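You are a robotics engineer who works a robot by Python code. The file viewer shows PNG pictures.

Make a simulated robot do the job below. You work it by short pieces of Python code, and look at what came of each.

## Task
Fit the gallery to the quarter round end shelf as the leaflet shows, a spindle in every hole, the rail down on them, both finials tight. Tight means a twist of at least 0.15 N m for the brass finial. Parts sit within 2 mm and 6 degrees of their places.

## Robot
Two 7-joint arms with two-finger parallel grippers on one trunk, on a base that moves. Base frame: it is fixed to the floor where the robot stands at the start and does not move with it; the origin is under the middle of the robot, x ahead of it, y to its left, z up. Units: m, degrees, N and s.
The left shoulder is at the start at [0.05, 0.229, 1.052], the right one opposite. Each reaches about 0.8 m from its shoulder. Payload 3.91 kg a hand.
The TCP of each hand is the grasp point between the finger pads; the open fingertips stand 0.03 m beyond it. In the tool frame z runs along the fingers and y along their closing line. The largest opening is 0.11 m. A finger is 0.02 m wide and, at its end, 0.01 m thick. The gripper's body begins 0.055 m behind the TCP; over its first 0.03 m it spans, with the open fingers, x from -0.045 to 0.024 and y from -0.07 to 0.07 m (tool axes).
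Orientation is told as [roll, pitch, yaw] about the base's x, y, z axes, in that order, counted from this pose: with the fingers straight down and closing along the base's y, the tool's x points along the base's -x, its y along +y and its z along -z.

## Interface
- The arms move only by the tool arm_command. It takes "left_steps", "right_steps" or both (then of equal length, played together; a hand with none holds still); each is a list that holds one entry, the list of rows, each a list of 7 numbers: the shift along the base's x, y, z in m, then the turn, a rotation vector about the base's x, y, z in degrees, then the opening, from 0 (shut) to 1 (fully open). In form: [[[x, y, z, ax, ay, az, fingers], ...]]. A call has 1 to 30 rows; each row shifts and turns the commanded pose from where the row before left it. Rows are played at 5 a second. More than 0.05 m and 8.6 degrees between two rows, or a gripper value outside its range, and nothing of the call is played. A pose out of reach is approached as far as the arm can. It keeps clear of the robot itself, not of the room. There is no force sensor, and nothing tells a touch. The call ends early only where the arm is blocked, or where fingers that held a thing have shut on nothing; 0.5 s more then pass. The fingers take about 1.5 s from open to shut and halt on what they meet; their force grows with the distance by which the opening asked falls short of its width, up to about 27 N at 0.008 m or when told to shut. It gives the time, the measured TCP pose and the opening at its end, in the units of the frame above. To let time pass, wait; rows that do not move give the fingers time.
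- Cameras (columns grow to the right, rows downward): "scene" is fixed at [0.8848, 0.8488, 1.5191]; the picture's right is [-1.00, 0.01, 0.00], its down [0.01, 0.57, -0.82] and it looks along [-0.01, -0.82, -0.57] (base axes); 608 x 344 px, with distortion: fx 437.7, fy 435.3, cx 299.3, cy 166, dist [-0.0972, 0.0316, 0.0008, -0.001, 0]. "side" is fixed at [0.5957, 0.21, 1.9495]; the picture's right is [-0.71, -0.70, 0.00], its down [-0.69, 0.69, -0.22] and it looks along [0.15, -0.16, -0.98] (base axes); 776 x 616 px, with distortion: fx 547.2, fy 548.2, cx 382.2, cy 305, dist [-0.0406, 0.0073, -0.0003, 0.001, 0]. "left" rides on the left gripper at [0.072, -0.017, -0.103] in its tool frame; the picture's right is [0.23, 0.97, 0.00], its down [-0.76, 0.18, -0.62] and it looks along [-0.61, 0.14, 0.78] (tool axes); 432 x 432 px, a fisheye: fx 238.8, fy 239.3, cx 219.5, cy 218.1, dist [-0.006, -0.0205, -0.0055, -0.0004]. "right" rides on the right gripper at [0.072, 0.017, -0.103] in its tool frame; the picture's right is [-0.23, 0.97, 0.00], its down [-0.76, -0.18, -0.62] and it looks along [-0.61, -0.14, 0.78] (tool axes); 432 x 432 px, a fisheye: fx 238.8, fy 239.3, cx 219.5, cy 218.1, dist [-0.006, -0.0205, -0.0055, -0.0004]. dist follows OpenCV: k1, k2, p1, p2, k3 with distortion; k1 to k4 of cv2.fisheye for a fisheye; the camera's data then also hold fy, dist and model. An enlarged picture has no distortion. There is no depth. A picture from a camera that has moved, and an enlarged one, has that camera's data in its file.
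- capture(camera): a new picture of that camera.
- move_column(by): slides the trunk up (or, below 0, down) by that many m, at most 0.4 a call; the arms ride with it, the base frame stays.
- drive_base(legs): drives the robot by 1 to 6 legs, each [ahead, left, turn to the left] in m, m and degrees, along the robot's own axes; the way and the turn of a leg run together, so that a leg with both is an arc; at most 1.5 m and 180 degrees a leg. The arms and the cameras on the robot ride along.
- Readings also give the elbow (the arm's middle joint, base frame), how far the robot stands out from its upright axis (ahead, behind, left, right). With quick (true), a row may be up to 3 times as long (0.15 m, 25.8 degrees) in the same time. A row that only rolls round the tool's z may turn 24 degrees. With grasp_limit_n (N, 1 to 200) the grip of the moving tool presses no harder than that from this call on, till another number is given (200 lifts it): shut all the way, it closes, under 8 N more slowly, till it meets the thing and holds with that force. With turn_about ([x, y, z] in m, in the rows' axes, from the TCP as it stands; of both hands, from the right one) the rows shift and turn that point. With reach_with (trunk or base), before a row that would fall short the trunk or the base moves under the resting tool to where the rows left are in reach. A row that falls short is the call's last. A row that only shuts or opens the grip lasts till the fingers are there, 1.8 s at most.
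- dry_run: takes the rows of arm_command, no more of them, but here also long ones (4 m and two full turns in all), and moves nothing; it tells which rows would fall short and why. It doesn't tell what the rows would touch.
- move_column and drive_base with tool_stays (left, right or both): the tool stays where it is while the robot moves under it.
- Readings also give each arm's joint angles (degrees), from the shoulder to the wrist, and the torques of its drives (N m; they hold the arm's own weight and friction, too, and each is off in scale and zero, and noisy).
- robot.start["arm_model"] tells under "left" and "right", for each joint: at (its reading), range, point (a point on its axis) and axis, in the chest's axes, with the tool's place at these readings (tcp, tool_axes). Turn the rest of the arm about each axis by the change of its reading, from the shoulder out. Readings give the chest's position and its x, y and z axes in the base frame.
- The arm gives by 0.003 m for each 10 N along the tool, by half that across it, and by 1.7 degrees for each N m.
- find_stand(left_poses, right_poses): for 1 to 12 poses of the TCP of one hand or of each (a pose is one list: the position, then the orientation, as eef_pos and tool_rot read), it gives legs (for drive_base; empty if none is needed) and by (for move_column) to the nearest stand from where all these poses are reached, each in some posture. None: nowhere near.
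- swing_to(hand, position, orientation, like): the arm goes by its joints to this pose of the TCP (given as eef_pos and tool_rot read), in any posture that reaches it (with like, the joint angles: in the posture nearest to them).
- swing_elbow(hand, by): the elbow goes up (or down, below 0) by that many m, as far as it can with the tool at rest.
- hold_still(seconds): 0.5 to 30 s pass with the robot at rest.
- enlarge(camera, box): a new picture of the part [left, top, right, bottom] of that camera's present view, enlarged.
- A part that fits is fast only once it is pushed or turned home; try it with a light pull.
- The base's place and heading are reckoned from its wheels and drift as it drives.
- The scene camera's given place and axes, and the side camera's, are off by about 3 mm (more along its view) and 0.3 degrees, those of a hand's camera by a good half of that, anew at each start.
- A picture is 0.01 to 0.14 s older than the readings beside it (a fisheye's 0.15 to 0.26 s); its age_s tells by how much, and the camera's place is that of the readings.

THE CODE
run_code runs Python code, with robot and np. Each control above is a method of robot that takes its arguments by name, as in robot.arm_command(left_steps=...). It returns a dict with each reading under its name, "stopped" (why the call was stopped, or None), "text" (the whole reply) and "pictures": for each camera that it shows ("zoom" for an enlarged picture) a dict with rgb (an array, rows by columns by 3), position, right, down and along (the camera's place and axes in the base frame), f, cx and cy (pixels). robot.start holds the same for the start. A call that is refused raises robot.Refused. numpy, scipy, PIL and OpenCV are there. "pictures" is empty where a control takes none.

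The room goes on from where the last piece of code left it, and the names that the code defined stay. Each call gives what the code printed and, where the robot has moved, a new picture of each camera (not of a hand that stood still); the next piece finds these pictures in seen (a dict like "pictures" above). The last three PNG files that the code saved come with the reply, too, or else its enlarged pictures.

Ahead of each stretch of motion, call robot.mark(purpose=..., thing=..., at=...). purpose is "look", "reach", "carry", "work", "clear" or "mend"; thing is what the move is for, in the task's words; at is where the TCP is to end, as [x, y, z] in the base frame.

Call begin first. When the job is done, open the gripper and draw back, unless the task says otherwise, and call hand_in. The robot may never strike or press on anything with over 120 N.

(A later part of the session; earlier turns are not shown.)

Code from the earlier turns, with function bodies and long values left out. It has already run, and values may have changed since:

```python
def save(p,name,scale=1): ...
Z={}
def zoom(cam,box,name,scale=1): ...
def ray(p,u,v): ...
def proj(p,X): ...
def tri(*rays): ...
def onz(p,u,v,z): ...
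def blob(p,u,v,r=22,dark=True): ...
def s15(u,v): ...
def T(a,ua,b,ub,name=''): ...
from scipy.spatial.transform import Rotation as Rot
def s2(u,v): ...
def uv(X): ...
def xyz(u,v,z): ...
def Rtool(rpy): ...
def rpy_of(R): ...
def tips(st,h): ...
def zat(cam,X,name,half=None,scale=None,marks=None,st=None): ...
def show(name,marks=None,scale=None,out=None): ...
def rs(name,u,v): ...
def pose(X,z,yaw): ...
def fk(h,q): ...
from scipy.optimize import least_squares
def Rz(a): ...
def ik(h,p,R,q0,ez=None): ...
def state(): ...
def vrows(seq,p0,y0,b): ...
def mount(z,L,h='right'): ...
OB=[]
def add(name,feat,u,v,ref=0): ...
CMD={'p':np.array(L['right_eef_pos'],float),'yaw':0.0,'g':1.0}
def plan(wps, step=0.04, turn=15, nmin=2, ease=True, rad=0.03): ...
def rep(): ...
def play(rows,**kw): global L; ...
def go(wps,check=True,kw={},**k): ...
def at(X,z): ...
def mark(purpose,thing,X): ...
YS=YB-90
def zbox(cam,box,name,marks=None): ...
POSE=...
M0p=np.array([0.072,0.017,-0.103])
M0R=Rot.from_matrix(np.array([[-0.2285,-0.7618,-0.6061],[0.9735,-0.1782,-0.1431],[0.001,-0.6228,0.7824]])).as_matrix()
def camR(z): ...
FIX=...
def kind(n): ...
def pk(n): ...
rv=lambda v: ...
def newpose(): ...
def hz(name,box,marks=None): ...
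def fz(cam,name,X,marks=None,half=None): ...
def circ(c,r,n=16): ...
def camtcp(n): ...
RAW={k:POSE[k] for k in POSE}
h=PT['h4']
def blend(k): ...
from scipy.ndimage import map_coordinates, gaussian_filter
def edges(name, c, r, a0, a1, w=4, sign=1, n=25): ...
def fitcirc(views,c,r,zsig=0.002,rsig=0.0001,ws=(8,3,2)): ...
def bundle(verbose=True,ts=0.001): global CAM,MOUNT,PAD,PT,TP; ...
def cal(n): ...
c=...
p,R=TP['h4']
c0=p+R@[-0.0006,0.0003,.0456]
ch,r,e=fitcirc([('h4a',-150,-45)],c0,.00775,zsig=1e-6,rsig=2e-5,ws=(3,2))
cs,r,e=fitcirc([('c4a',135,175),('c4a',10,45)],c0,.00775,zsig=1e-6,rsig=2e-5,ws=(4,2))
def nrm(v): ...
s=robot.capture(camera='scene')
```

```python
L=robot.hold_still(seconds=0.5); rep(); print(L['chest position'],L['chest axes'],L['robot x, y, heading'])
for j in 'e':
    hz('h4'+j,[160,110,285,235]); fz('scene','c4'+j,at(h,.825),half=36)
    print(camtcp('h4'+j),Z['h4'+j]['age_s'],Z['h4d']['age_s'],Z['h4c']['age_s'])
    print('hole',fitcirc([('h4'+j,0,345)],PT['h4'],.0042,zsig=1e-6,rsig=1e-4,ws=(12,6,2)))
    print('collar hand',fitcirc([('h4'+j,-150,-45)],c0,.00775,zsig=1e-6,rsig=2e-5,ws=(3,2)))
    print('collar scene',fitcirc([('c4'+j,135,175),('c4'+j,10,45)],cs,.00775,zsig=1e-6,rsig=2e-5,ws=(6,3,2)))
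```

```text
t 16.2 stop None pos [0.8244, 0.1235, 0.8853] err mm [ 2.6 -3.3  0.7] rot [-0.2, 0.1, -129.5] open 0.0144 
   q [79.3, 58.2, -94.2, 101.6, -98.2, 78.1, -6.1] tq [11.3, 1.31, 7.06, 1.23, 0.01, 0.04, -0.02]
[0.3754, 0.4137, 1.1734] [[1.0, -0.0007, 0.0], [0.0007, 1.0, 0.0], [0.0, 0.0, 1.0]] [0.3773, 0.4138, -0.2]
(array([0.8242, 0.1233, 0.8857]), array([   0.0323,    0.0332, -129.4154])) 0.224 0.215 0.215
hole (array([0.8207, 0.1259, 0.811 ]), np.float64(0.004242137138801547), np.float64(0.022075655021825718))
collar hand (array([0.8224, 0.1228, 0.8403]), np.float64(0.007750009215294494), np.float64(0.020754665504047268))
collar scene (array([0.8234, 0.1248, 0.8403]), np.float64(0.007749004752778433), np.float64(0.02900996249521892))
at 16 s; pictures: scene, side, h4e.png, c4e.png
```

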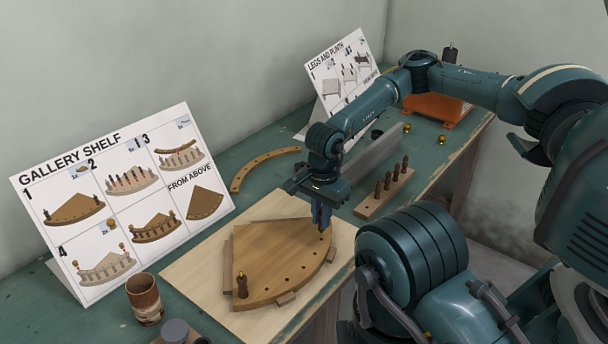

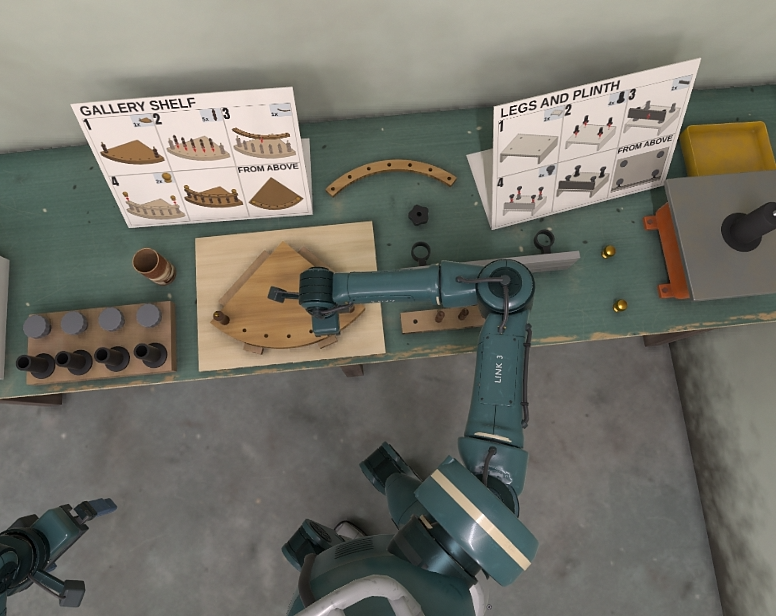

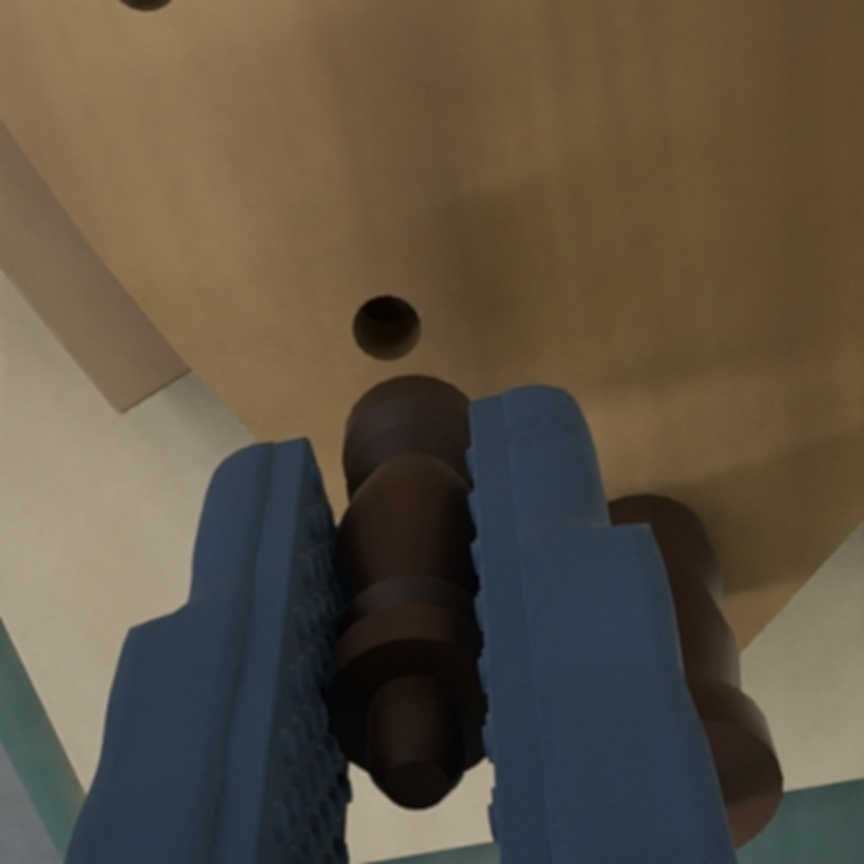

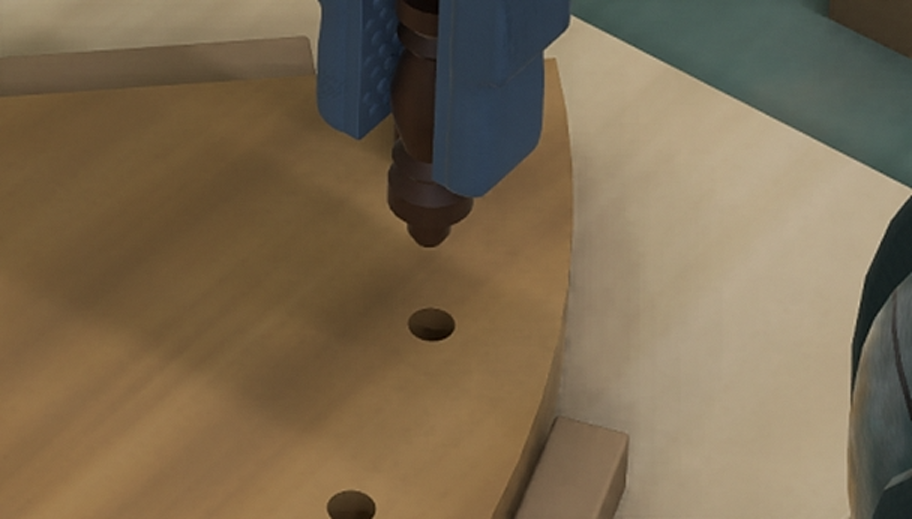

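```python
hz('h4f',[130,20,290,180]); hz('h4g',[270,20,432,240])
OB=[o for o in OB if o[0] not in('h4a','h4b','c4a') and not(o[0] in('c1a','c2a') and o[1][0]=='T')]
def addhole(n,f,sh=np.zeros(3),ws=(10,5,2),r=.0042):
    c,r_,e=fitcirc([(n,0,345)],PT[f]+sh,r,zsig=1e-6,rsig=1e-4,ws=ws); q=proj(Z[n],c); OB.append((n,f,q[0],q[1])); print(n,f,((c-PT[f])*1000).round(2),round(r_*1000,2),round(e,3)); return c
sh=np.array([-.0018,-.0008,0])
addhole('h4e','h4',sh)
for f in('h4','h3','h2'): addhole('h4f',f,sh)
add('h4e','Tmp',306,437); add('h4e','Tpp',470,402); add('c4e','Tpp',360.5,140); addhole('c4e','h4',ws=(3,2))
RAW['h3']=(np.array([0.7002,-0.0002,0.8448]),); RAW['h4']=(np.array(L['right_eef_pos']),)
for k,n in (('h1','h1a'),('h2','h2a'),('h3','h3a'),('h4','h4e')): POSE[k]=((RAW[k][0]+camtcp(n)[0])/2,list((np.array(POSE[k][1])+camtcp(n)[1])/2),POSE[k][2])
bundle(ts=0.0012)
for k in TP: print(k,TP[k][0],((TP[k][0]-POSE[k][0])*1000).round(1))
for f in('h0','h4','s0','s1','s4','rk0','tB','ts1'): print(f,PT[f])
```

```text
h4e h4 [-1.8  -0.77  0.  ] 4.24 0.024
h4f h4 [-1.81 -0.71 -0.  ] 4.15 0.015
h4f h3 [-1.45  0.01 -0.  ] 4.19 0.033
h4f h2 [-1.01  0.64  0.  ] 4.22 0.005
c4e h4 [-0.09 -0.08  0.  ] 4.23 0.032
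rms 0.44469282524391607 [(('h0a', 'pA'), array([0.1, 2.3]))]
params/sig [-0.2 -0.4  0.2 -0.1  1.2 -0.8 -1.   0.6 -0.3  0.9 -0.6  0.6 -0.5  0.1 -0.1  0.4 -0.  -0.6 -0.1  0.3  0.2  0.1 -0.1  0.   0.6 -0.2 -0.1 -0.1 -0.3  0.3  0.3
 -0.3  3.3 -0.   0.4 -0.2 -0.5 -0.2  0.3 -0.2 -0.3 -0.  -0.4  0.9 -0.5 -0.   0.1  0.2 -0.1 -0.1 -1.1  0.1 -0.5 -0.1]
mount [ 0.0726  0.017  -0.1038] pad [0.0096 0.001  0.03  ]
h0 [0.7669 0.2747 1.1682] [ 0.8 -0.2 -0.1]
h1 [0.6954 0.003  0.9116] [ 0.4 -0.3  4. ]
h2 [ 0.7014 -0.0017  0.8445] [-0.6 -0.2  0.3]
h3 [0.6999 0.0001 0.844 ] [-0.4  1.  -0.6]
h4 [0.8242 0.1232 0.8842] [-0.1 -0.2 -1.3]
h0 [0.9407 0.2693 0.8097]
h4 [0.8225 0.1259 0.8097]
s0 [ 0.699  -0.0008  0.8476]
s1 [ 0.6668 -0.0396  0.8477]
s4 [ 0.5716 -0.1551  0.8476]
rk0 [0.7005 0.0358 0.7964]
tB [0.8166 0.0783 0.8804]
ts1 [ 0.8639 -0.0889  0.7791]
at 16 s; pictures: h4f.png, h4g.png
```

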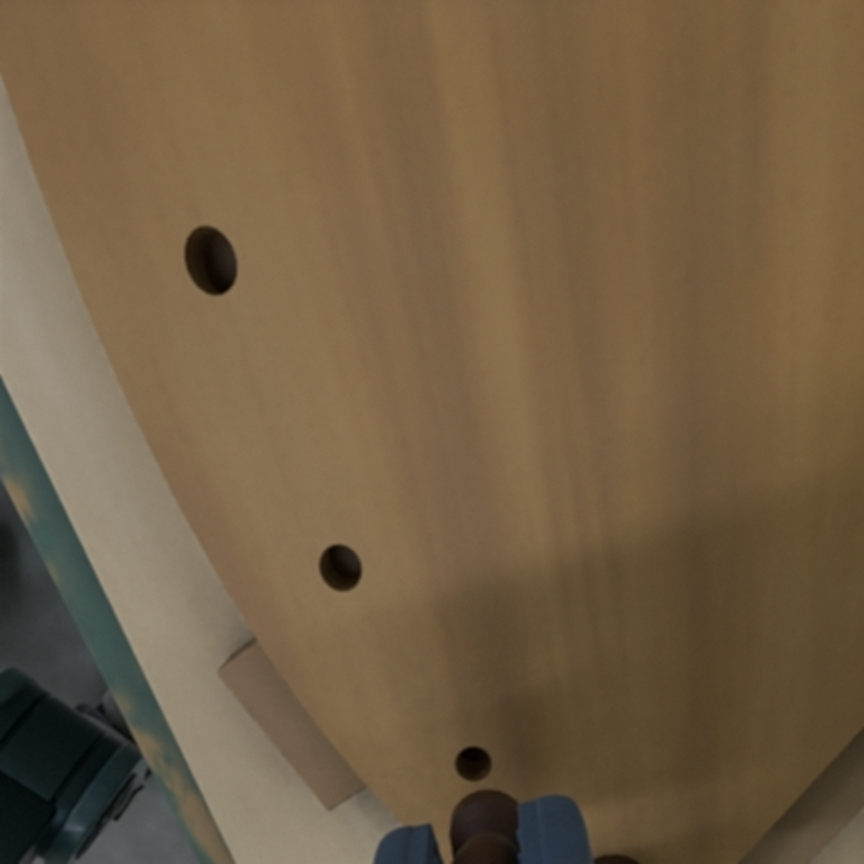

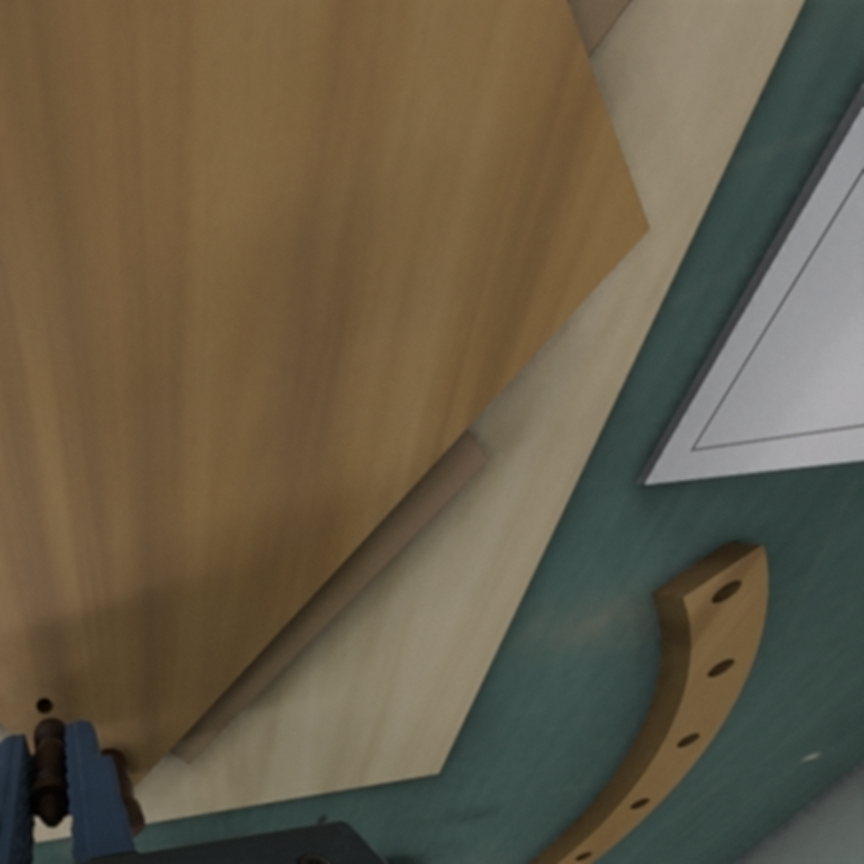

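```python
for n in ('h4e','c4e'): cal(n)
p,R=TP['h4']; c0=p+R@[-0.0006,0.0003,.0462]
ch,r,e=fitcirc([('h4e',-150,-45)],c0,.00775,zsig=1e-6,rsig=2e-5,ws=(5,3,2)); print(ch,R.T@(ch-p))
cs,r,e=fitcirc([('c4e',135,175),('c4e',10,45)],ch,.00775,zsig=1e-6,rsig=2e-5,ws=(5,3,2)); print(cs)
X,e=tri((Z['h4e']['position'],nrm(ch-Z['h4e']['position'])),(Z['c4e']['position'],nrm(cs-Z['c4e']['position']))); print(X,e,R.T@(X-p))
assert e[0]<0.0003
SPT=R.T@(X-p)
def go(wps,check=True,kw={},pre=None,settle=2,**k):
    p0=CMD['p'].copy(); pre=pre or []
    if pre: CMD['p']=p0+np.array(pre)[:,:3].sum(0)
    g0=CMD['g']
    if pre: CMD['g']=pre[-1][6]
    rows=pre+plan(wps,**k); CMD['p']=p0; CMD['g']=g0
    rows+=[[0,0,0,0,0,0,rows[-1][6]]]*settle
    if check and len(rows)<=30:
        t=robot.dry_run(right_steps=[rows])['text']
        if 'every row' not in t: print(t); raise RuntimeError('reach')
    play(rows,**kw)
def pnp(k,obs):
    key='h%d'%k; p0,R_=POSE[key][0],Rtool(POSE[key][1])
    def f(x):
        p=p0+x[:3];R=rv(x[3:])@R_; r=[]
        for n,X,q in obs:
            z=Z[n]; c=(R@MOUNT[1]).T@(X-p-R@MOUNT[0]); r+=[(z['f']*c[0]/c[2]+z['cx']-q[0])/.4,(z['f']*c[1]/c[2]+z['cy']-q[1])/.4]
        return np.r_[r,x[:3]/.0008,x[3:]/np.radians(.08)]
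    s=least_squares(f,np.zeros(6),x_scale=1e-3); TP[key]=(p0+s.x[:3],rv(s.x[3:])@R_); print('pnp res',s.fun.round(1))
def avgpose(k):
    key='h%d'%k; c=camtcp(key+'a'); a=np.array(POSE[key][1]); d=(c[1]-a+180)%360-180; POSE[key]=((POSE[key][0]+c[0])/2,list(a+d/2),POSE[key][2])
def measure(i,vis):
    k=newpose(); a,b,c='h%da'%k,'h%db'%k,'c%da'%k; h=PT['h%d'%i]
    hz(b,[135,20,305,190]); hz(a,[160,110,285,235]); avgpose(k); cal(a);cal(b)
    obs=[]
    for f in vis:
        cc,r_,e=fitcirc([(b,0,345)],PT[f],.0042,zsig=1e-6,rsig=1e-4,ws=(7,4,2)); obs.append((b,PT[f],proj(Z[b],cc))); print(f,round(r_*1000,2),round(e,3),end='; ')
    pnp(k,obs); cal(a); cal(b); p,R=TP['h%d'%k]
    ch,r,e=fitcirc([(a,-150,-45)],p+R@SPT,.00775,zsig=1e-6,rsig=2e-5,ws=(6,3,2))
    fz('scene',c,at(h,.825),half=36)
    cs,r,e2=fitcirc([(c,135,175),(c,10,45)],ch,.00775,zsig=1e-6,rsig=2e-5,ws=(5,3,2))
    X,e3=tri((Z[a]['position'],nrm(ch-Z[a]['position'])),(Z[c]['position'],nrm(cs-Z[c]['position'])))
    print('tcp',p,'tcp-cmd',((p-CMD['p'])*1000).round(1),'in tool',(R.T@(X-p)*1000).round(1))
    print('hole-collar mm: hand',((h-ch)*1000).round(2),'scene',((h-cs)*1000).round(2),'tri',((h-X)*1000).round(2),'skew',round(e3[0]*2000,2),round(e,3),round(e2,3))
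    show(b,[PT[f] for f in vis] or None); show(a,circ(ch,r)); show(c,circ(cs,r))
    return h-(X+ch)/2
d=PT['h4']-X; print(d)
mark('carry','first spindle',at(PT['h4'],0.856))
go([(CMD['p']+d+[0,0,0.014],YS,0)],step=0.01,nmin=2)
d=measure(4,['h3','h2'])
```

```text
[0.8236 0.1224 0.838 ] [-0.0011  0.0001  0.0462]
[0.8234 0.1229 0.838 ]
[0.8234 0.1222 0.8374] [np.float64(1.426021730618944e-06), np.float64(1.4260217305515474e-06)] [-0.0014 -0.      0.0468]
[-0.0009  0.0036 -0.0276]
t 17.3 stop None pos [0.822, 0.1285, 0.8709] err mm [ 1.1 -1.9 -0.1] rot [-0.2, 0.1, -129.5] open 0.0144 
   q [77.8, 57.3, -94.8, 101.3, -99.5, 76.6, -5.2] tq [12.03, 0.73, 6.39, 0.4, 0.08, 0.08, -0.04]
h3 4.16 0.03; h2 4.2 0.004; pnp res [-0.4 -0.4  0.2  0.2 -0.2  1.1 -0.6  0.   0.1  0. ]
tcp [0.8223 0.1287 0.8702] tcp-cmd [ 1.4 -1.7 -0.8] in tool [-1.8  1.4 48.3]
hole-collar mm: hand [ -0.98  -1.45 -13.6 ] scene [  0.71  -1.68 -13.6 ] tri [  0.25  -0.68 -12.13] skew 1.33 0.191 0.004
at 17 s; pictures: scene, right, side, h5b.png, h5a.png, c5a.png
```

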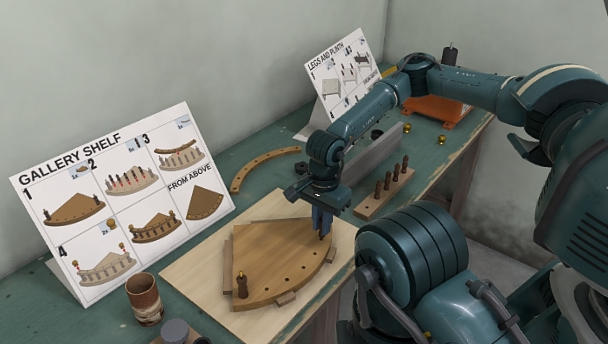

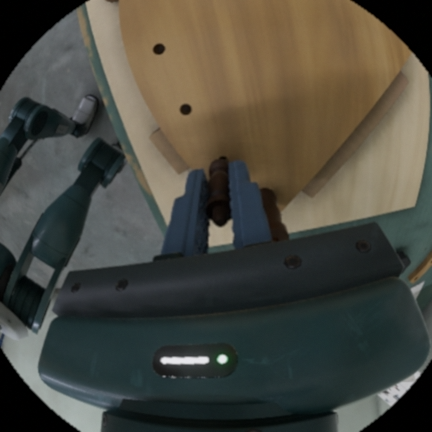

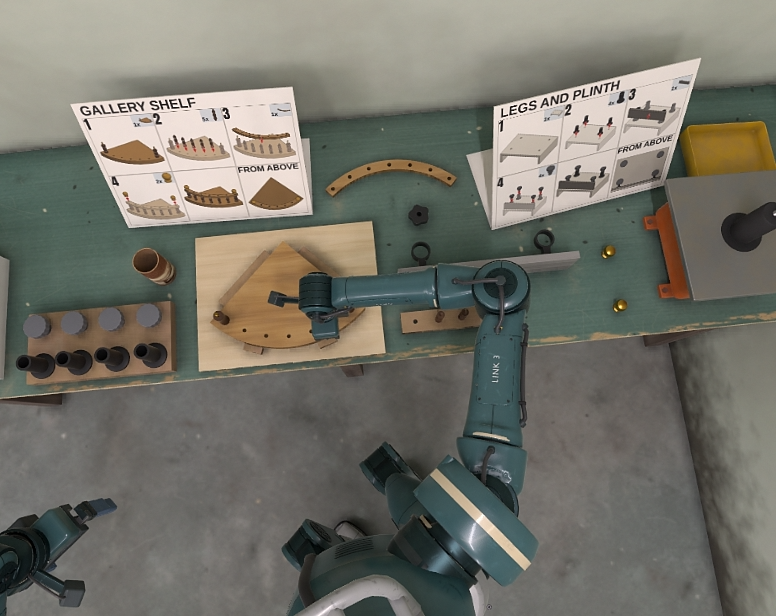

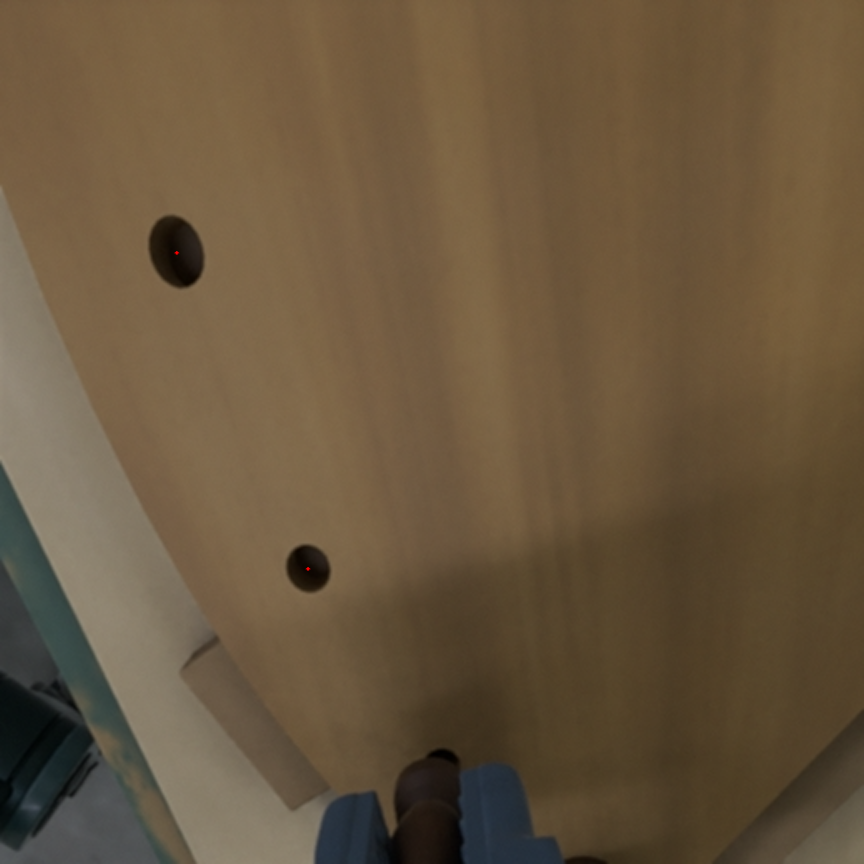

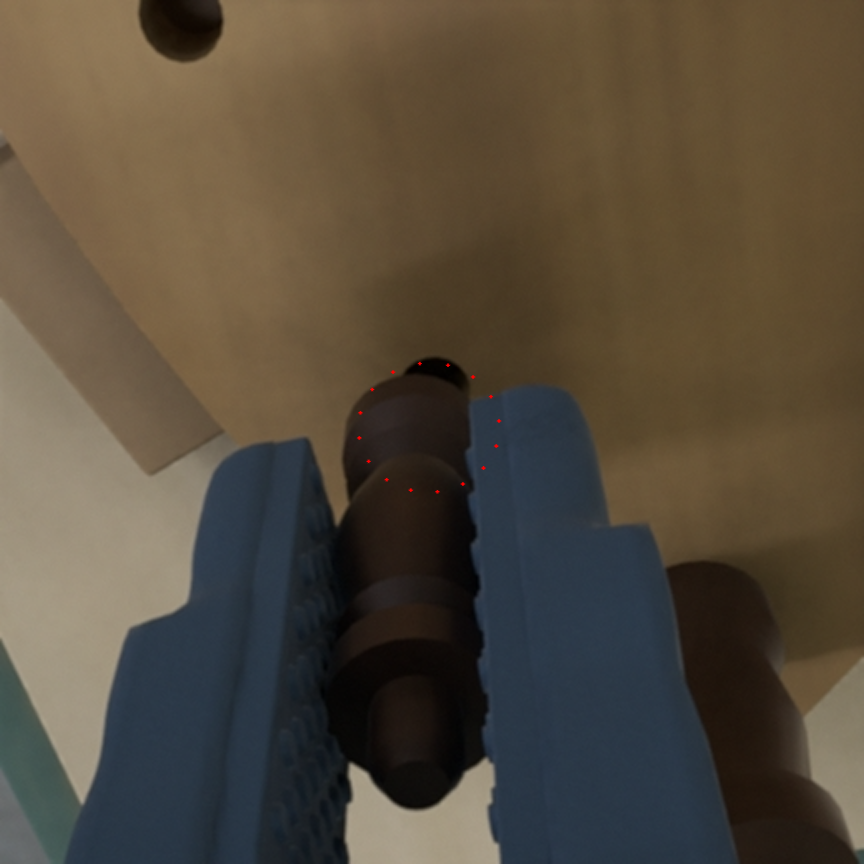

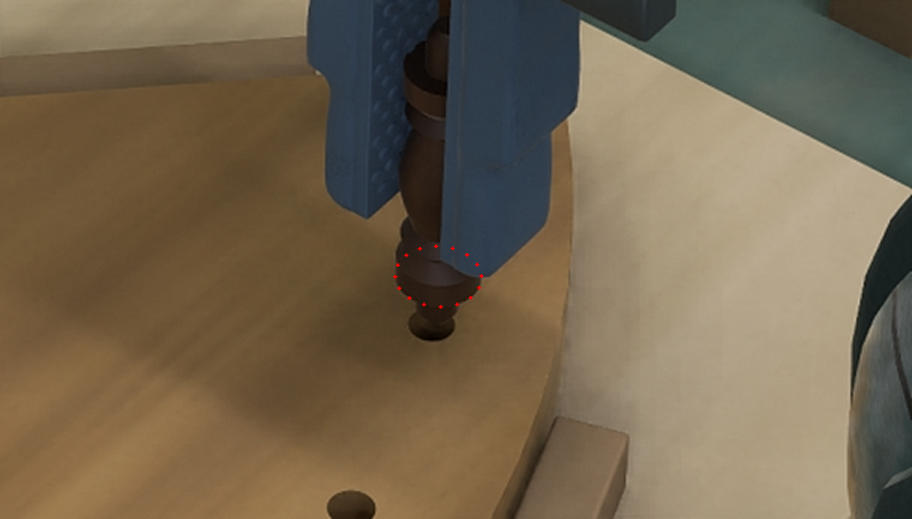

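```python
mark('work','first spindle',at(PT['h4'],0.856))
tq0=np.array(L['right_joint torques'])
play([[0.0007,-0.0014,-0.002,0,0,0,0],[0,0,-0.003,0,0,0,0],[0,0,-0.004,0,0,0,0],[0,0,-0.004,0,0,0,0],[0,0,-0.003,0,0,0,0],[0]*7,[0]*7])
def wrench(q,dt):
    t,R,pts=fk('right',q); J=[]
    for i in range(7):
        q2=np.array(q,float); q2[i]+=0.01; t2,R2,_=fk('right',q2); J.append(np.r_[t2-t,Rot.from_matrix(R2@R.T).as_rotvec()]/np.radians(.01))
    J=np.array(J); W=1/np.array([.5,.5,.4,.4,.08,.08,.06])
    return np.linalg.lstsq(J*W[:,None],dt*W,rcond=None)[0]
print('wrench',wrench(L['right_joint angles'],np.array(L['right_joint torques'])-tq0).round(2))
d=measure(4,['h3','h2'])
```

```text
t 18.8 stop None pos [0.8223, 0.1282, 0.857] err mm [ 0.7 -0.8  2. ] rot [0.3, 0.0, -129.5] open 0.0144 
   q [76.3, 56.8, -95.3, 100.3, -100.9, 75.0, -5.2] tq [9.21, 0.76, 4.64, 1.51, 0.62, -0.19, -0.01]
wrench [-5.9   0.31 -4.53  0.52 -0.92 -0.03]
h3 4.17 0.031; h2 4.21 0.017; pnp res [ 0.2 -0.3 -0.1  0.1  0.4 -0.2 -0.4 -0.  -0.   0. ]
tcp [0.823  0.1273 0.8569] tcp-cmd [ 1.3 -1.7  1.9] in tool [-1.5  0.  47.3]
hole-collar mm: hand [ 0.21 -0.26 -0.33] scene [ 0.24 -0.66 -0.33] tri [ 0.33 -0.14  0.13] skew 0.12 0.002 0.001
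at 19 s; pictures: scene, right, side, h6b.png, h6a.png, c6a.png
```

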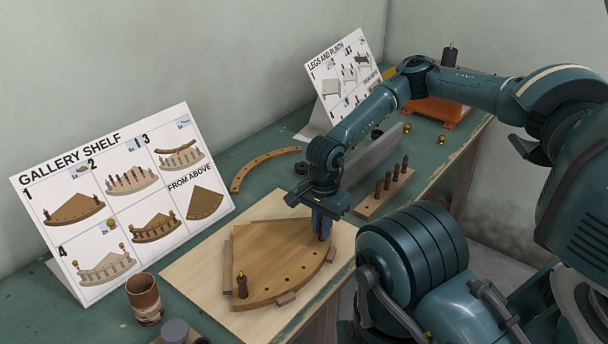

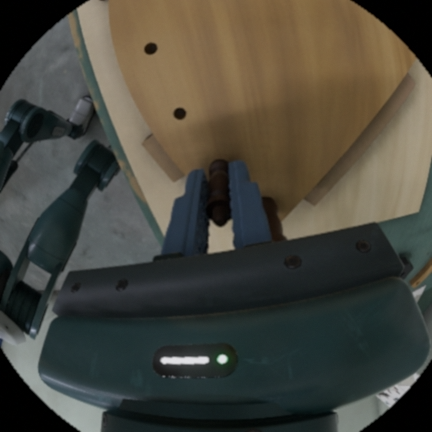

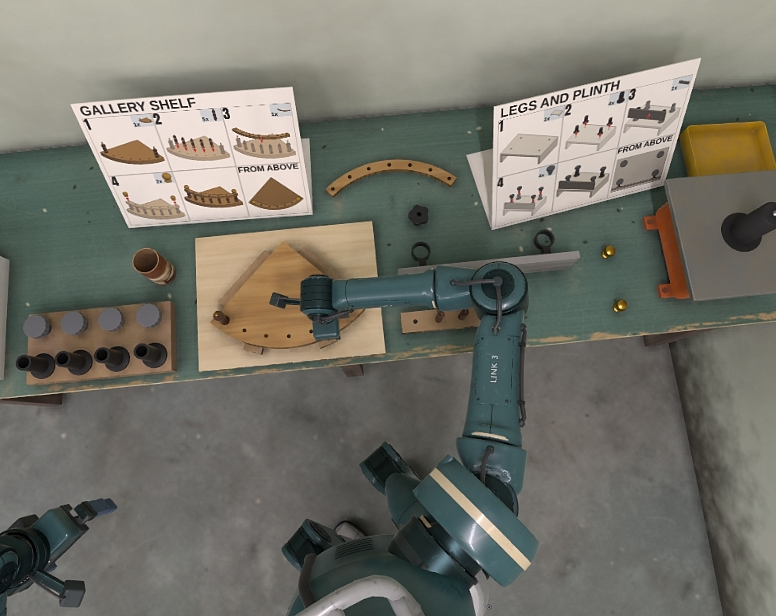

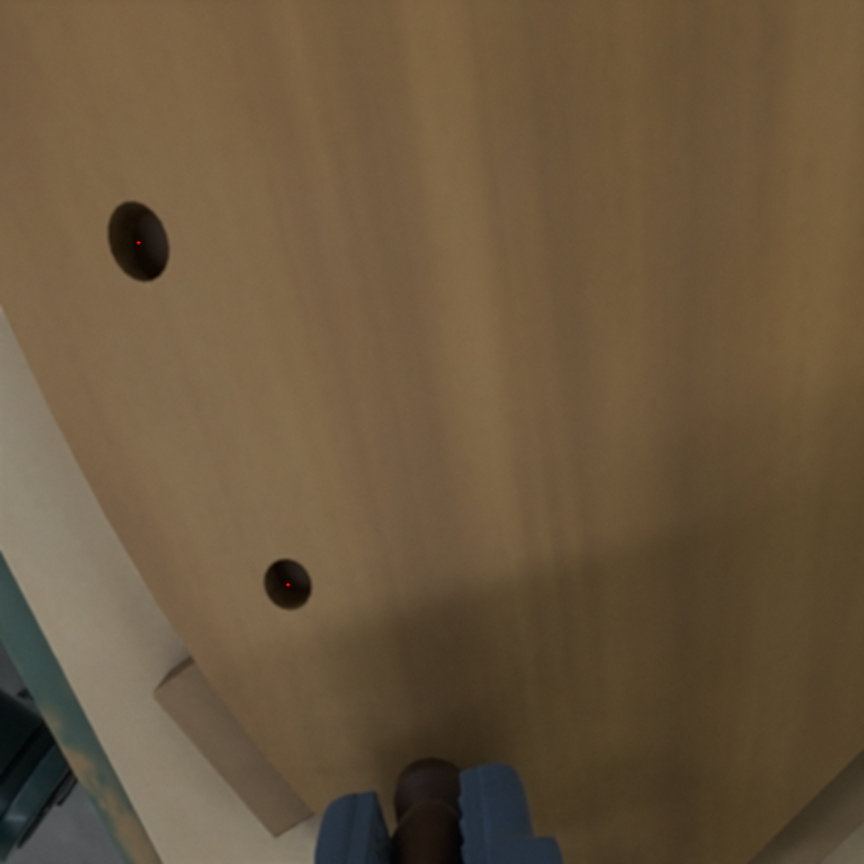

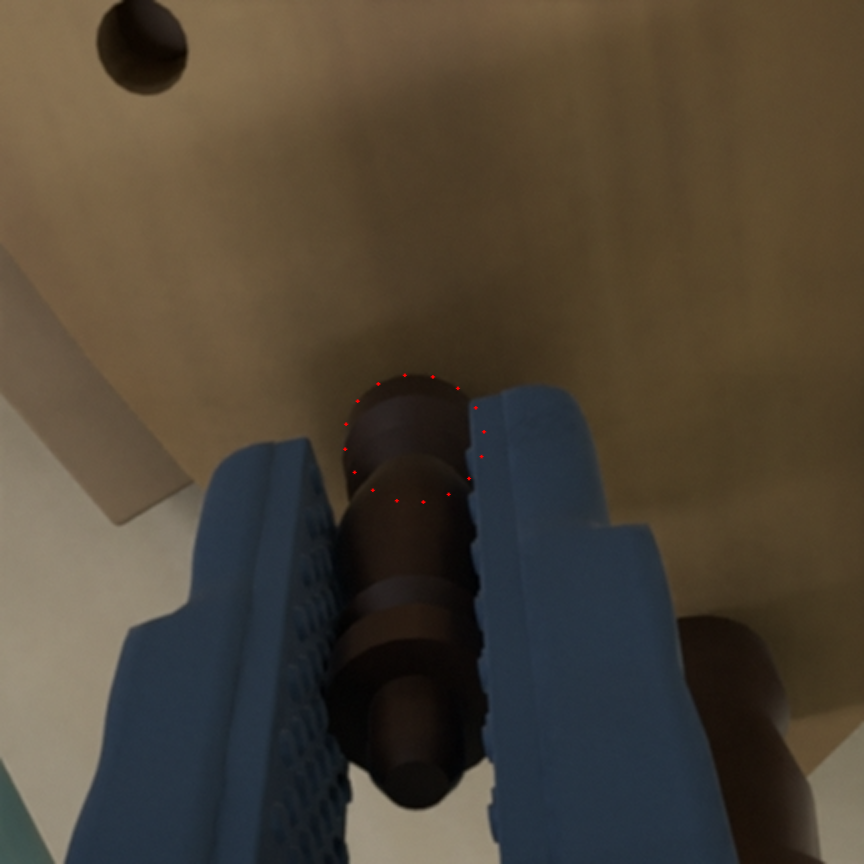

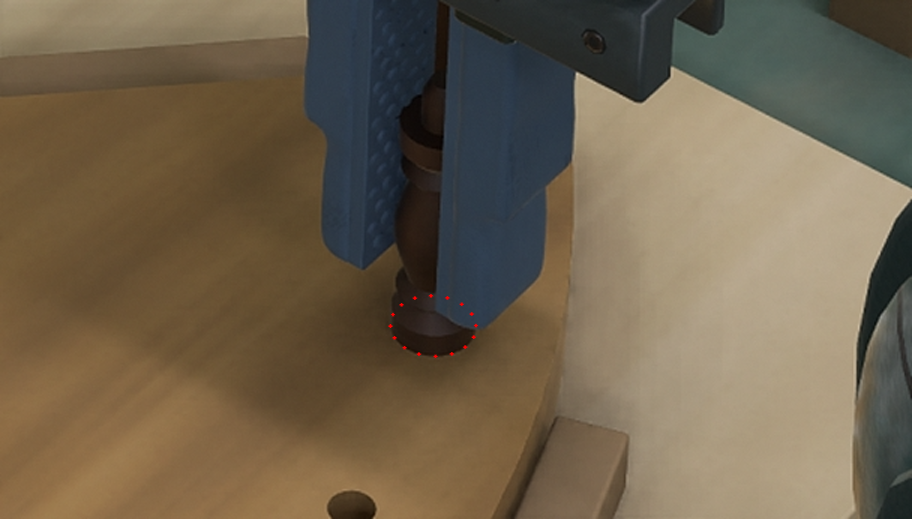

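```python
play([[0,0,-0.002,0,0,0,0],[0]*7,[0,0,0.003,0,0,0,0],[0,0,0.003,0,0,0,0],[0]*7,[0]*7])
print('wrench',wrench(L['right_joint angles'],np.array(L['right_joint torques'])-tq0).round(2))
d=measure(4,['h3','h2'])
```

```text
t 20.1 stop None pos [0.8225, 0.1287, 0.8574] err mm [ 0.9 -0.3 -1.6] rot [0.0, 0.0, -129.5] open 0.0144 
   q [76.4, 56.7, -95.1, 100.3, -100.6, 75.2, -5.2] tq [11.5, 0.95, 6.53, 1.29, 0.39, -0.26, -0.03]
wrench [-4.18 -0.18  0.43  0.5  -0.81 -0.01]
h3 4.17 0.003; h2 4.2 0.004; pnp res [ 0.4 -0.3 -0.2  0.1  0.9 -1.  -0.5 -0.1 -0.1  0. ]
tcp [0.8231 0.1275 0.8569] tcp-cmd [ 1.5 -1.5 -2. ] in tool [-1.6 -0.  47.4]
hole-collar mm: hand [ 0.15 -0.5  -0.37] scene [ 0.28 -0.97 -0.37] tri [ 0.36 -0.32  0.24] skew 0.06 0.001 0.029
at 20 s; pictures: scene, side, h7b.png, h7a.png, c7a.png
```

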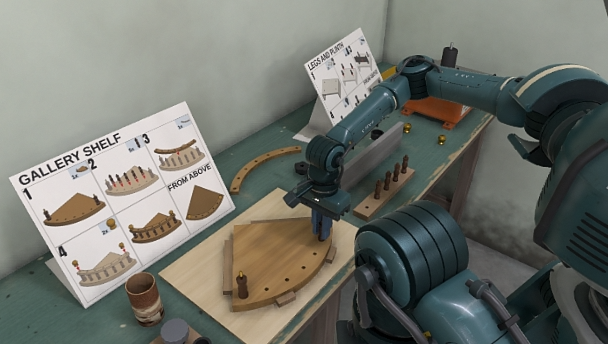

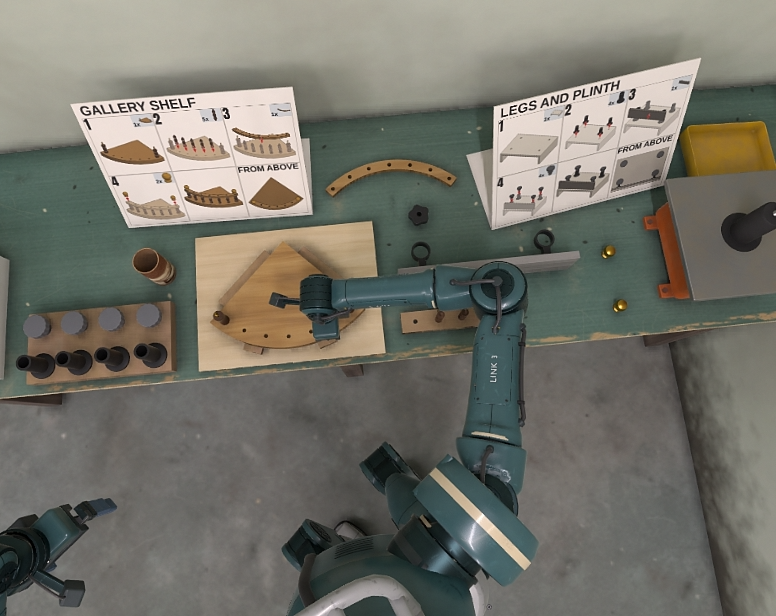

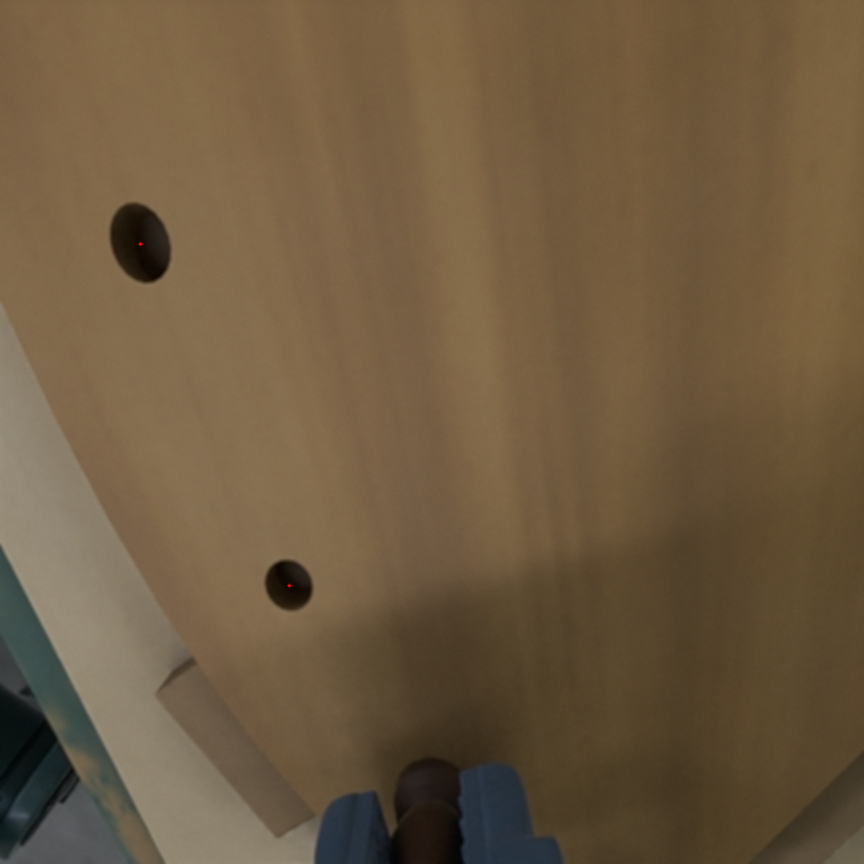

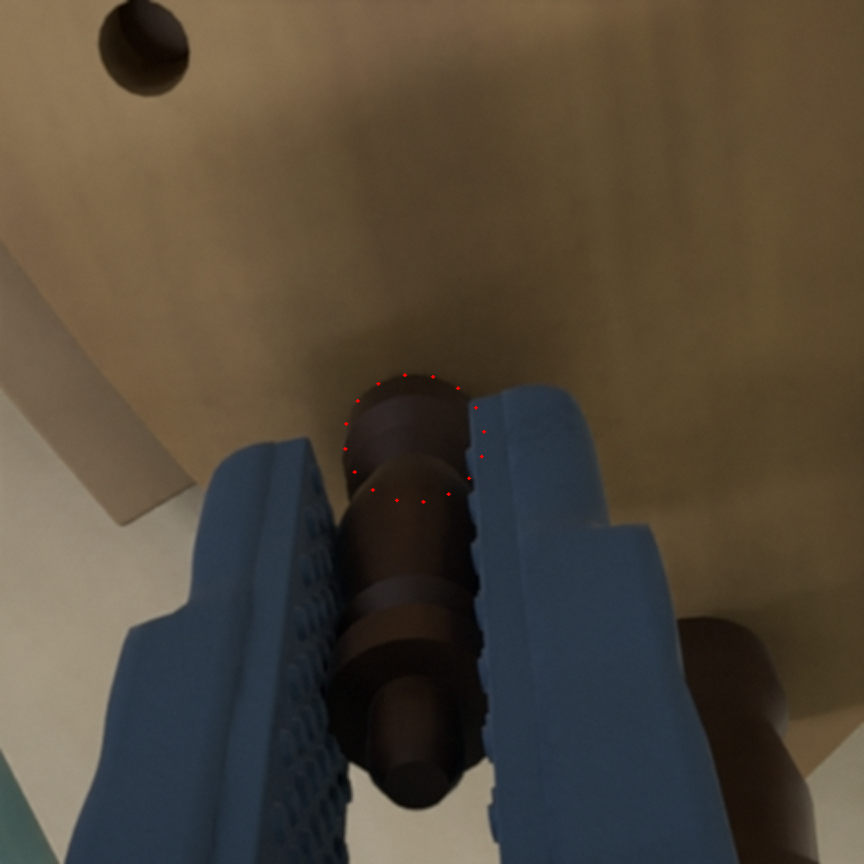

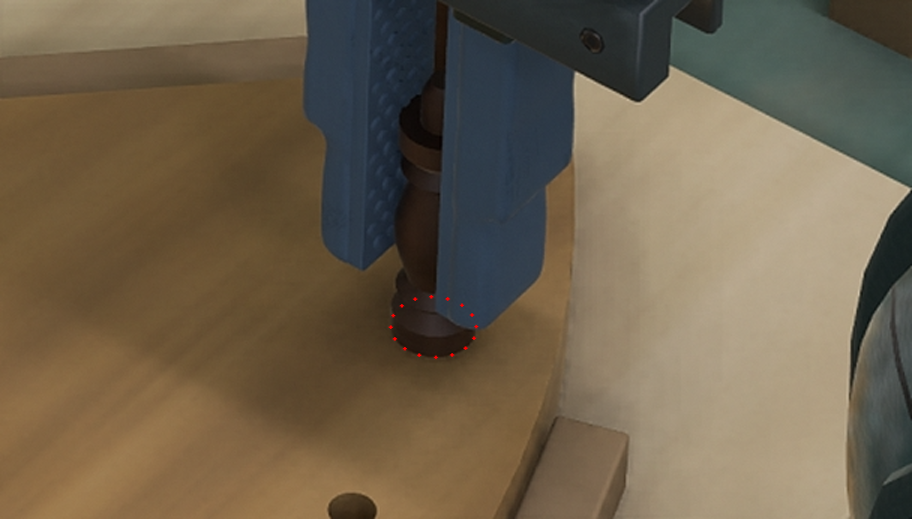

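```python
G=0.031/0.11; ZT=0.935; NAMES=['first','second','third','fourth','fifth']
def fetch(j):
    t=PT['s%d'%j]; p0=CMD['p'].copy()
    mark('clear',NAMES[j-1]+' spindle',at(p0,ZT))
    play([[0,0,0,0,0,0,G]])
    mark('reach',NAMES[j]+' spindle',at(t,0.844))
    E=np.array([0.0008,-0.0003,-0.0005])
    go([(at(p0,ZT+.005),YS,G),(at(t,ZT)-E,YS,G),(at(t,0.86)-E,YS,G),(at(t,0.844)-E,YS,G)],rad=0.03)
    return look(j)
def look(j):
    t=PT['s%d'%j]; k=newpose(); a='h%da'%k
    hz(a,[155,125,285,255]); avgpose(k); cal(a); p,R=POSE['h%d'%k][0],Rtool(POSE['h%d'%k][1])
    c,r,e=fitcirc([(a,-160,-30)],at(t,0.7975),.00775,zsig=1e-6,rsig=2e-5,ws=(12,6,3,2))
    print('spindle in tool',(R.T@(c-p)*1000).round(2),'vs map',((c-t)*1000).round(1),round(e,3)); show(a,circ(c,r))
    return c-(p+R@[0,0,0.0465])
d=fetch(1)
fz('scene','chk',at(PT['h4'],.83),half=40,marks=[at(PT['h4'],z) for z in(.8097,.8597,.8697)]+[PT['h3'],PT['cB']])
```

```text
t 20.7 stop None pos [0.8237, 0.1294, 0.8588] err mm [ 2.1  0.4 -0.2] rot [0.0, 0.0, -129.5] open 0.0315 
   q [76.5, 56.7, -95.1, 100.3, -100.6, 75.3, -5.3] tq [11.45, 2.29, 6.24, 0.24, 0.02, -0.04, -0.06]
t 23.6 stop None pos [0.6662, -0.0388, 0.8455] err mm [0.2 0.5 1. ] rot [0.0, -0.1, -129.5] open 0.0315 
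   q [73.5, 95.6, -102.3, 116.1, -102.0, 63.7, -27.5] tq [4.29, 3.37, 5.98, 1.44, 0.09, 0.07, 0.01]
spindle in tool [ 0.02  2.09 47.96] vs map [  0.7  -1.4 -50.2] 0.023
at 24 s; pictures: scene, right, side, h8a.png, chk.png
```

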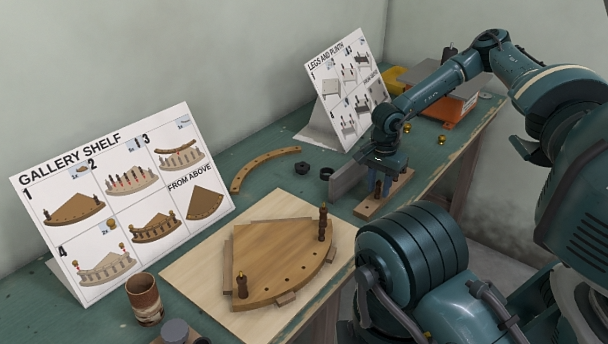

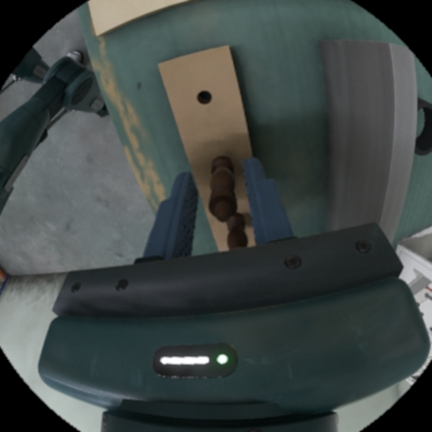

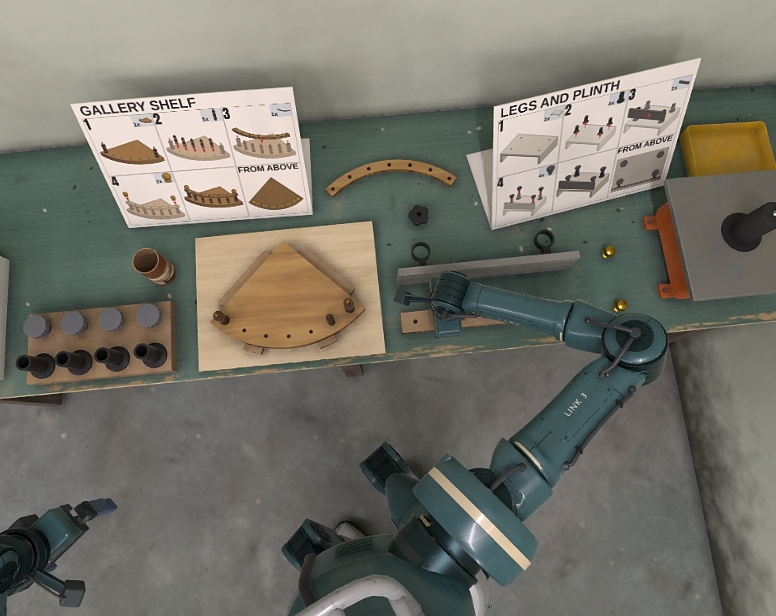

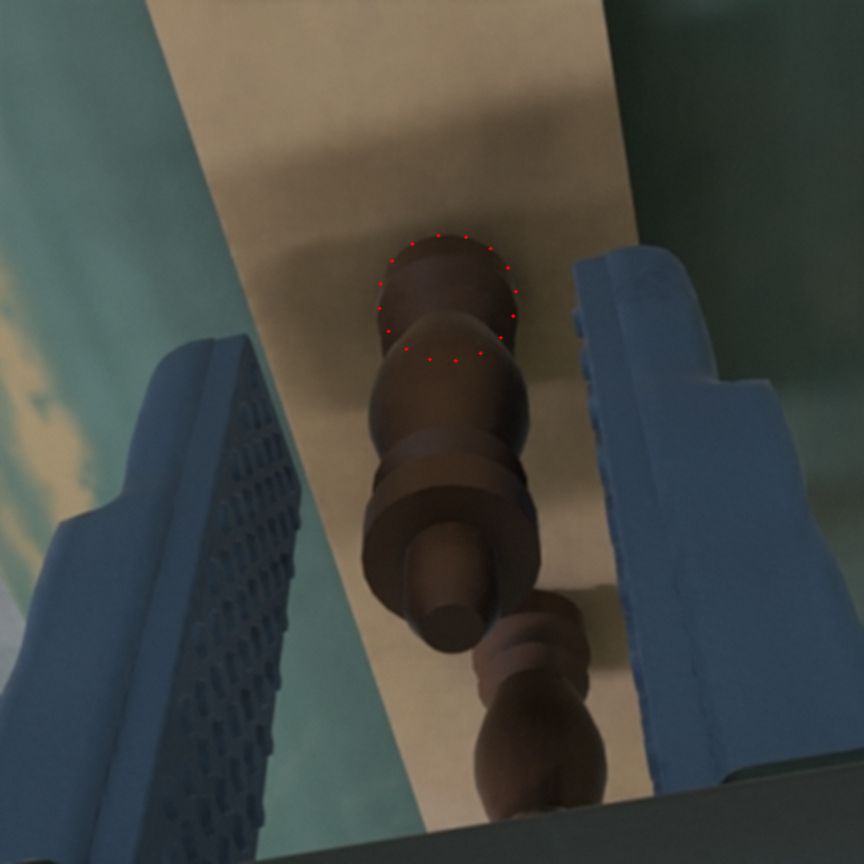

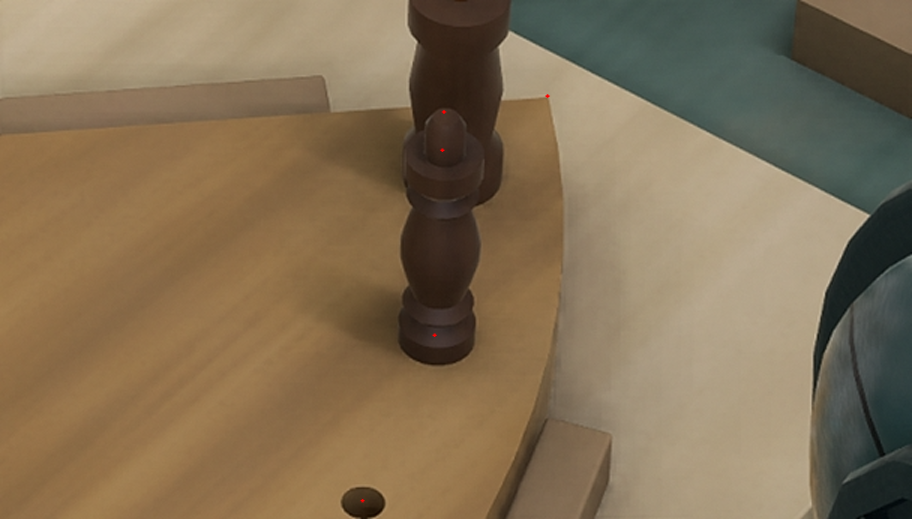

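```python
def update_holes(idx):
    for i in idx:
        f='h%d'%i; zat('scene',PT[f]+[0,0,.008],'tmp',half=45); cal('tmp')
        c,r,e=fitcirc([('tmp',0,345)],PT[f],.0042,zsig=1e-6,rsig=1e-4,ws=(4,2,2)); print(f,'moved',((c-PT[f])*1000).round(2),round(e,3))
        if e<0.08: PT[f]=c
def grab(j,d):
    global SPT
    mark('reach',NAMES[j]+' spindle',CMD['p']+[d[0],d[1],0])
    play([[float(d[0]),float(d[1]),0,0,0,0,0.025/0.11],[0]*7,[0]*7])
    k=newpose(); a='h%da'%k; hz(a,[155,125,285,255]); avgpose(k); cal(a); p,R=POSE['h%d'%k][0],Rtool(POSE['h%d'%k][1])
    c,r,e=fitcirc([(a,-150,-45)],at(p,0.7975),.00775,zsig=1e-6,rsig=2e-5,ws=(10,5,3,2)); SPT=R.T@(c-p); print('SPT',SPT*1000,e)
    assert 0.012<L['right_opening']<0.017
def carry(j,i,E=np.array([0.0015,-0.002,-0.0005])):
    h=PT['h%d'%i]; p0=CMD['p'].copy(); R=Rtool([0,0,YS]); t=h-R@SPT
    mark('carry',NAMES[j]+' spindle',t)
    go([(at(p0,0.955),YS,0),(at(t,0.955)-E,YS,0),(t+[0,0,0.016]-E,YS,0)],pre=[[0,0,0.005,0,0,0,0.],[0,0,0.01,0,0,0,0.]],rad=0.035)
def measure(i,vis,extra=()):
    global SPT
    k=newpose(); a,b,c='h%da'%k,'h%db'%k,'c%da'%k; h=PT['h%d'%i]
    hz(b,[135,20,305,190]); hz(a,[160,110,285,235]); avgpose(k); cal(a);cal(b)
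    obs=[]
    for f in vis:
        cc,r_,e=fitcirc([(b,0,345)],PT[f],.0042,zsig=1e-6,rsig=1e-4,ws=(7,4,2)); obs.append((b,PT[f],proj(Z[b],cc))); print(f,round(r_*1000,2),round(e,3),end='; ')
    pnp(k,obs); cal(a); cal(b); p,R=TP['h%d'%k]; ch=p+R@SPT
    fz('scene',c,at(h,.825),half=36)
    cs,r,e2=fitcirc([(c,135,175),(c,10,45)],ch,.00775,zsig=1e-6,rsig=2e-5,ws=(6,3,2))
    X,e3=tri((Z[a]['position'],nrm(ch-Z[a]['position'])),(Z[c]['position'],nrm(cs-Z[c]['position'])))
    print('tcp',p,'tcp-cmd',((p-CMD['p'])*1000).round(1),'in tool',(R.T@(X-p)*1000).round(1))
    print('hole-collar mm: hand',((h-ch)*1000).round(2),'scene',((h-cs)*1000).round(2),'tri',((h-X)*1000).round(2),'skew',round(e3[0]*2000,2),round(e2,3))
    show(b,[PT[f] for f in vis] or None); show(a,np.r_[circ(ch,r),circ(h,.0042,8)]); show(c,circ(cs,r))
    return h-(2*X+ch)/3
update_holes([3,2,1,0])
grab(1,d); carry(1,3)
d=measure(3,['h2','h1'])
```

```text
h3 moved [-0.04  0.36  0.  ] 0.032
h2 moved [0.06 0.37 0.  ] 0.005
h1 moved [0.11 0.27 0.  ] 0.008
h0 moved [0.17 0.12 0.  ] 0.031
t 24.5 stop None pos [0.6674, -0.0402, 0.846] err mm [-0.2  0.4  1.5] rot [-0.2, -0.1, -129.5] open 0.0146 
   q [73.5, 95.3, -102.1, 115.5, -101.6, 63.9, -27.9] tq [4.79, 2.4, 6.44, 0.42, -0.22, -0.14, -0.05]
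SPT [ 0.4746  0.0415 48.3437] 0.020390351138406888
t 28.0 stop None pos [0.8378, 0.1729, 0.874] err mm [ 0.7 -0.1 -0.5] rot [0.0, -0.1, -129.6] open 0.0146 
   q [78.6, 49.8, -94.5, 98.6, -99.4, 78.2, -0.5] tq [12.87, 1.0, 6.59, 0.91, -0.06, 0.09, 0.0]
h2 4.15 0.004; h1 4.19 0.012; pnp res [ 0.4  0.1 -0.2 -0.1  0.6 -0.8  0.2 -0.1 -0.1  0. ]
tcp [0.8379 0.1725 0.8732] tcp-cmd [ 0.8 -0.5 -1.4] in tool [ 0.2 -0.  49.2]
hole-collar mm: hand [  0.73  -1.42 -15.11] scene [  0.81  -2.12 -15.11] tri [  0.96  -1.22 -14.27] skew 0.21 0.018
at 28 s; pictures: scene, right, side, h10b.png, h10a.png, c10a.png
```

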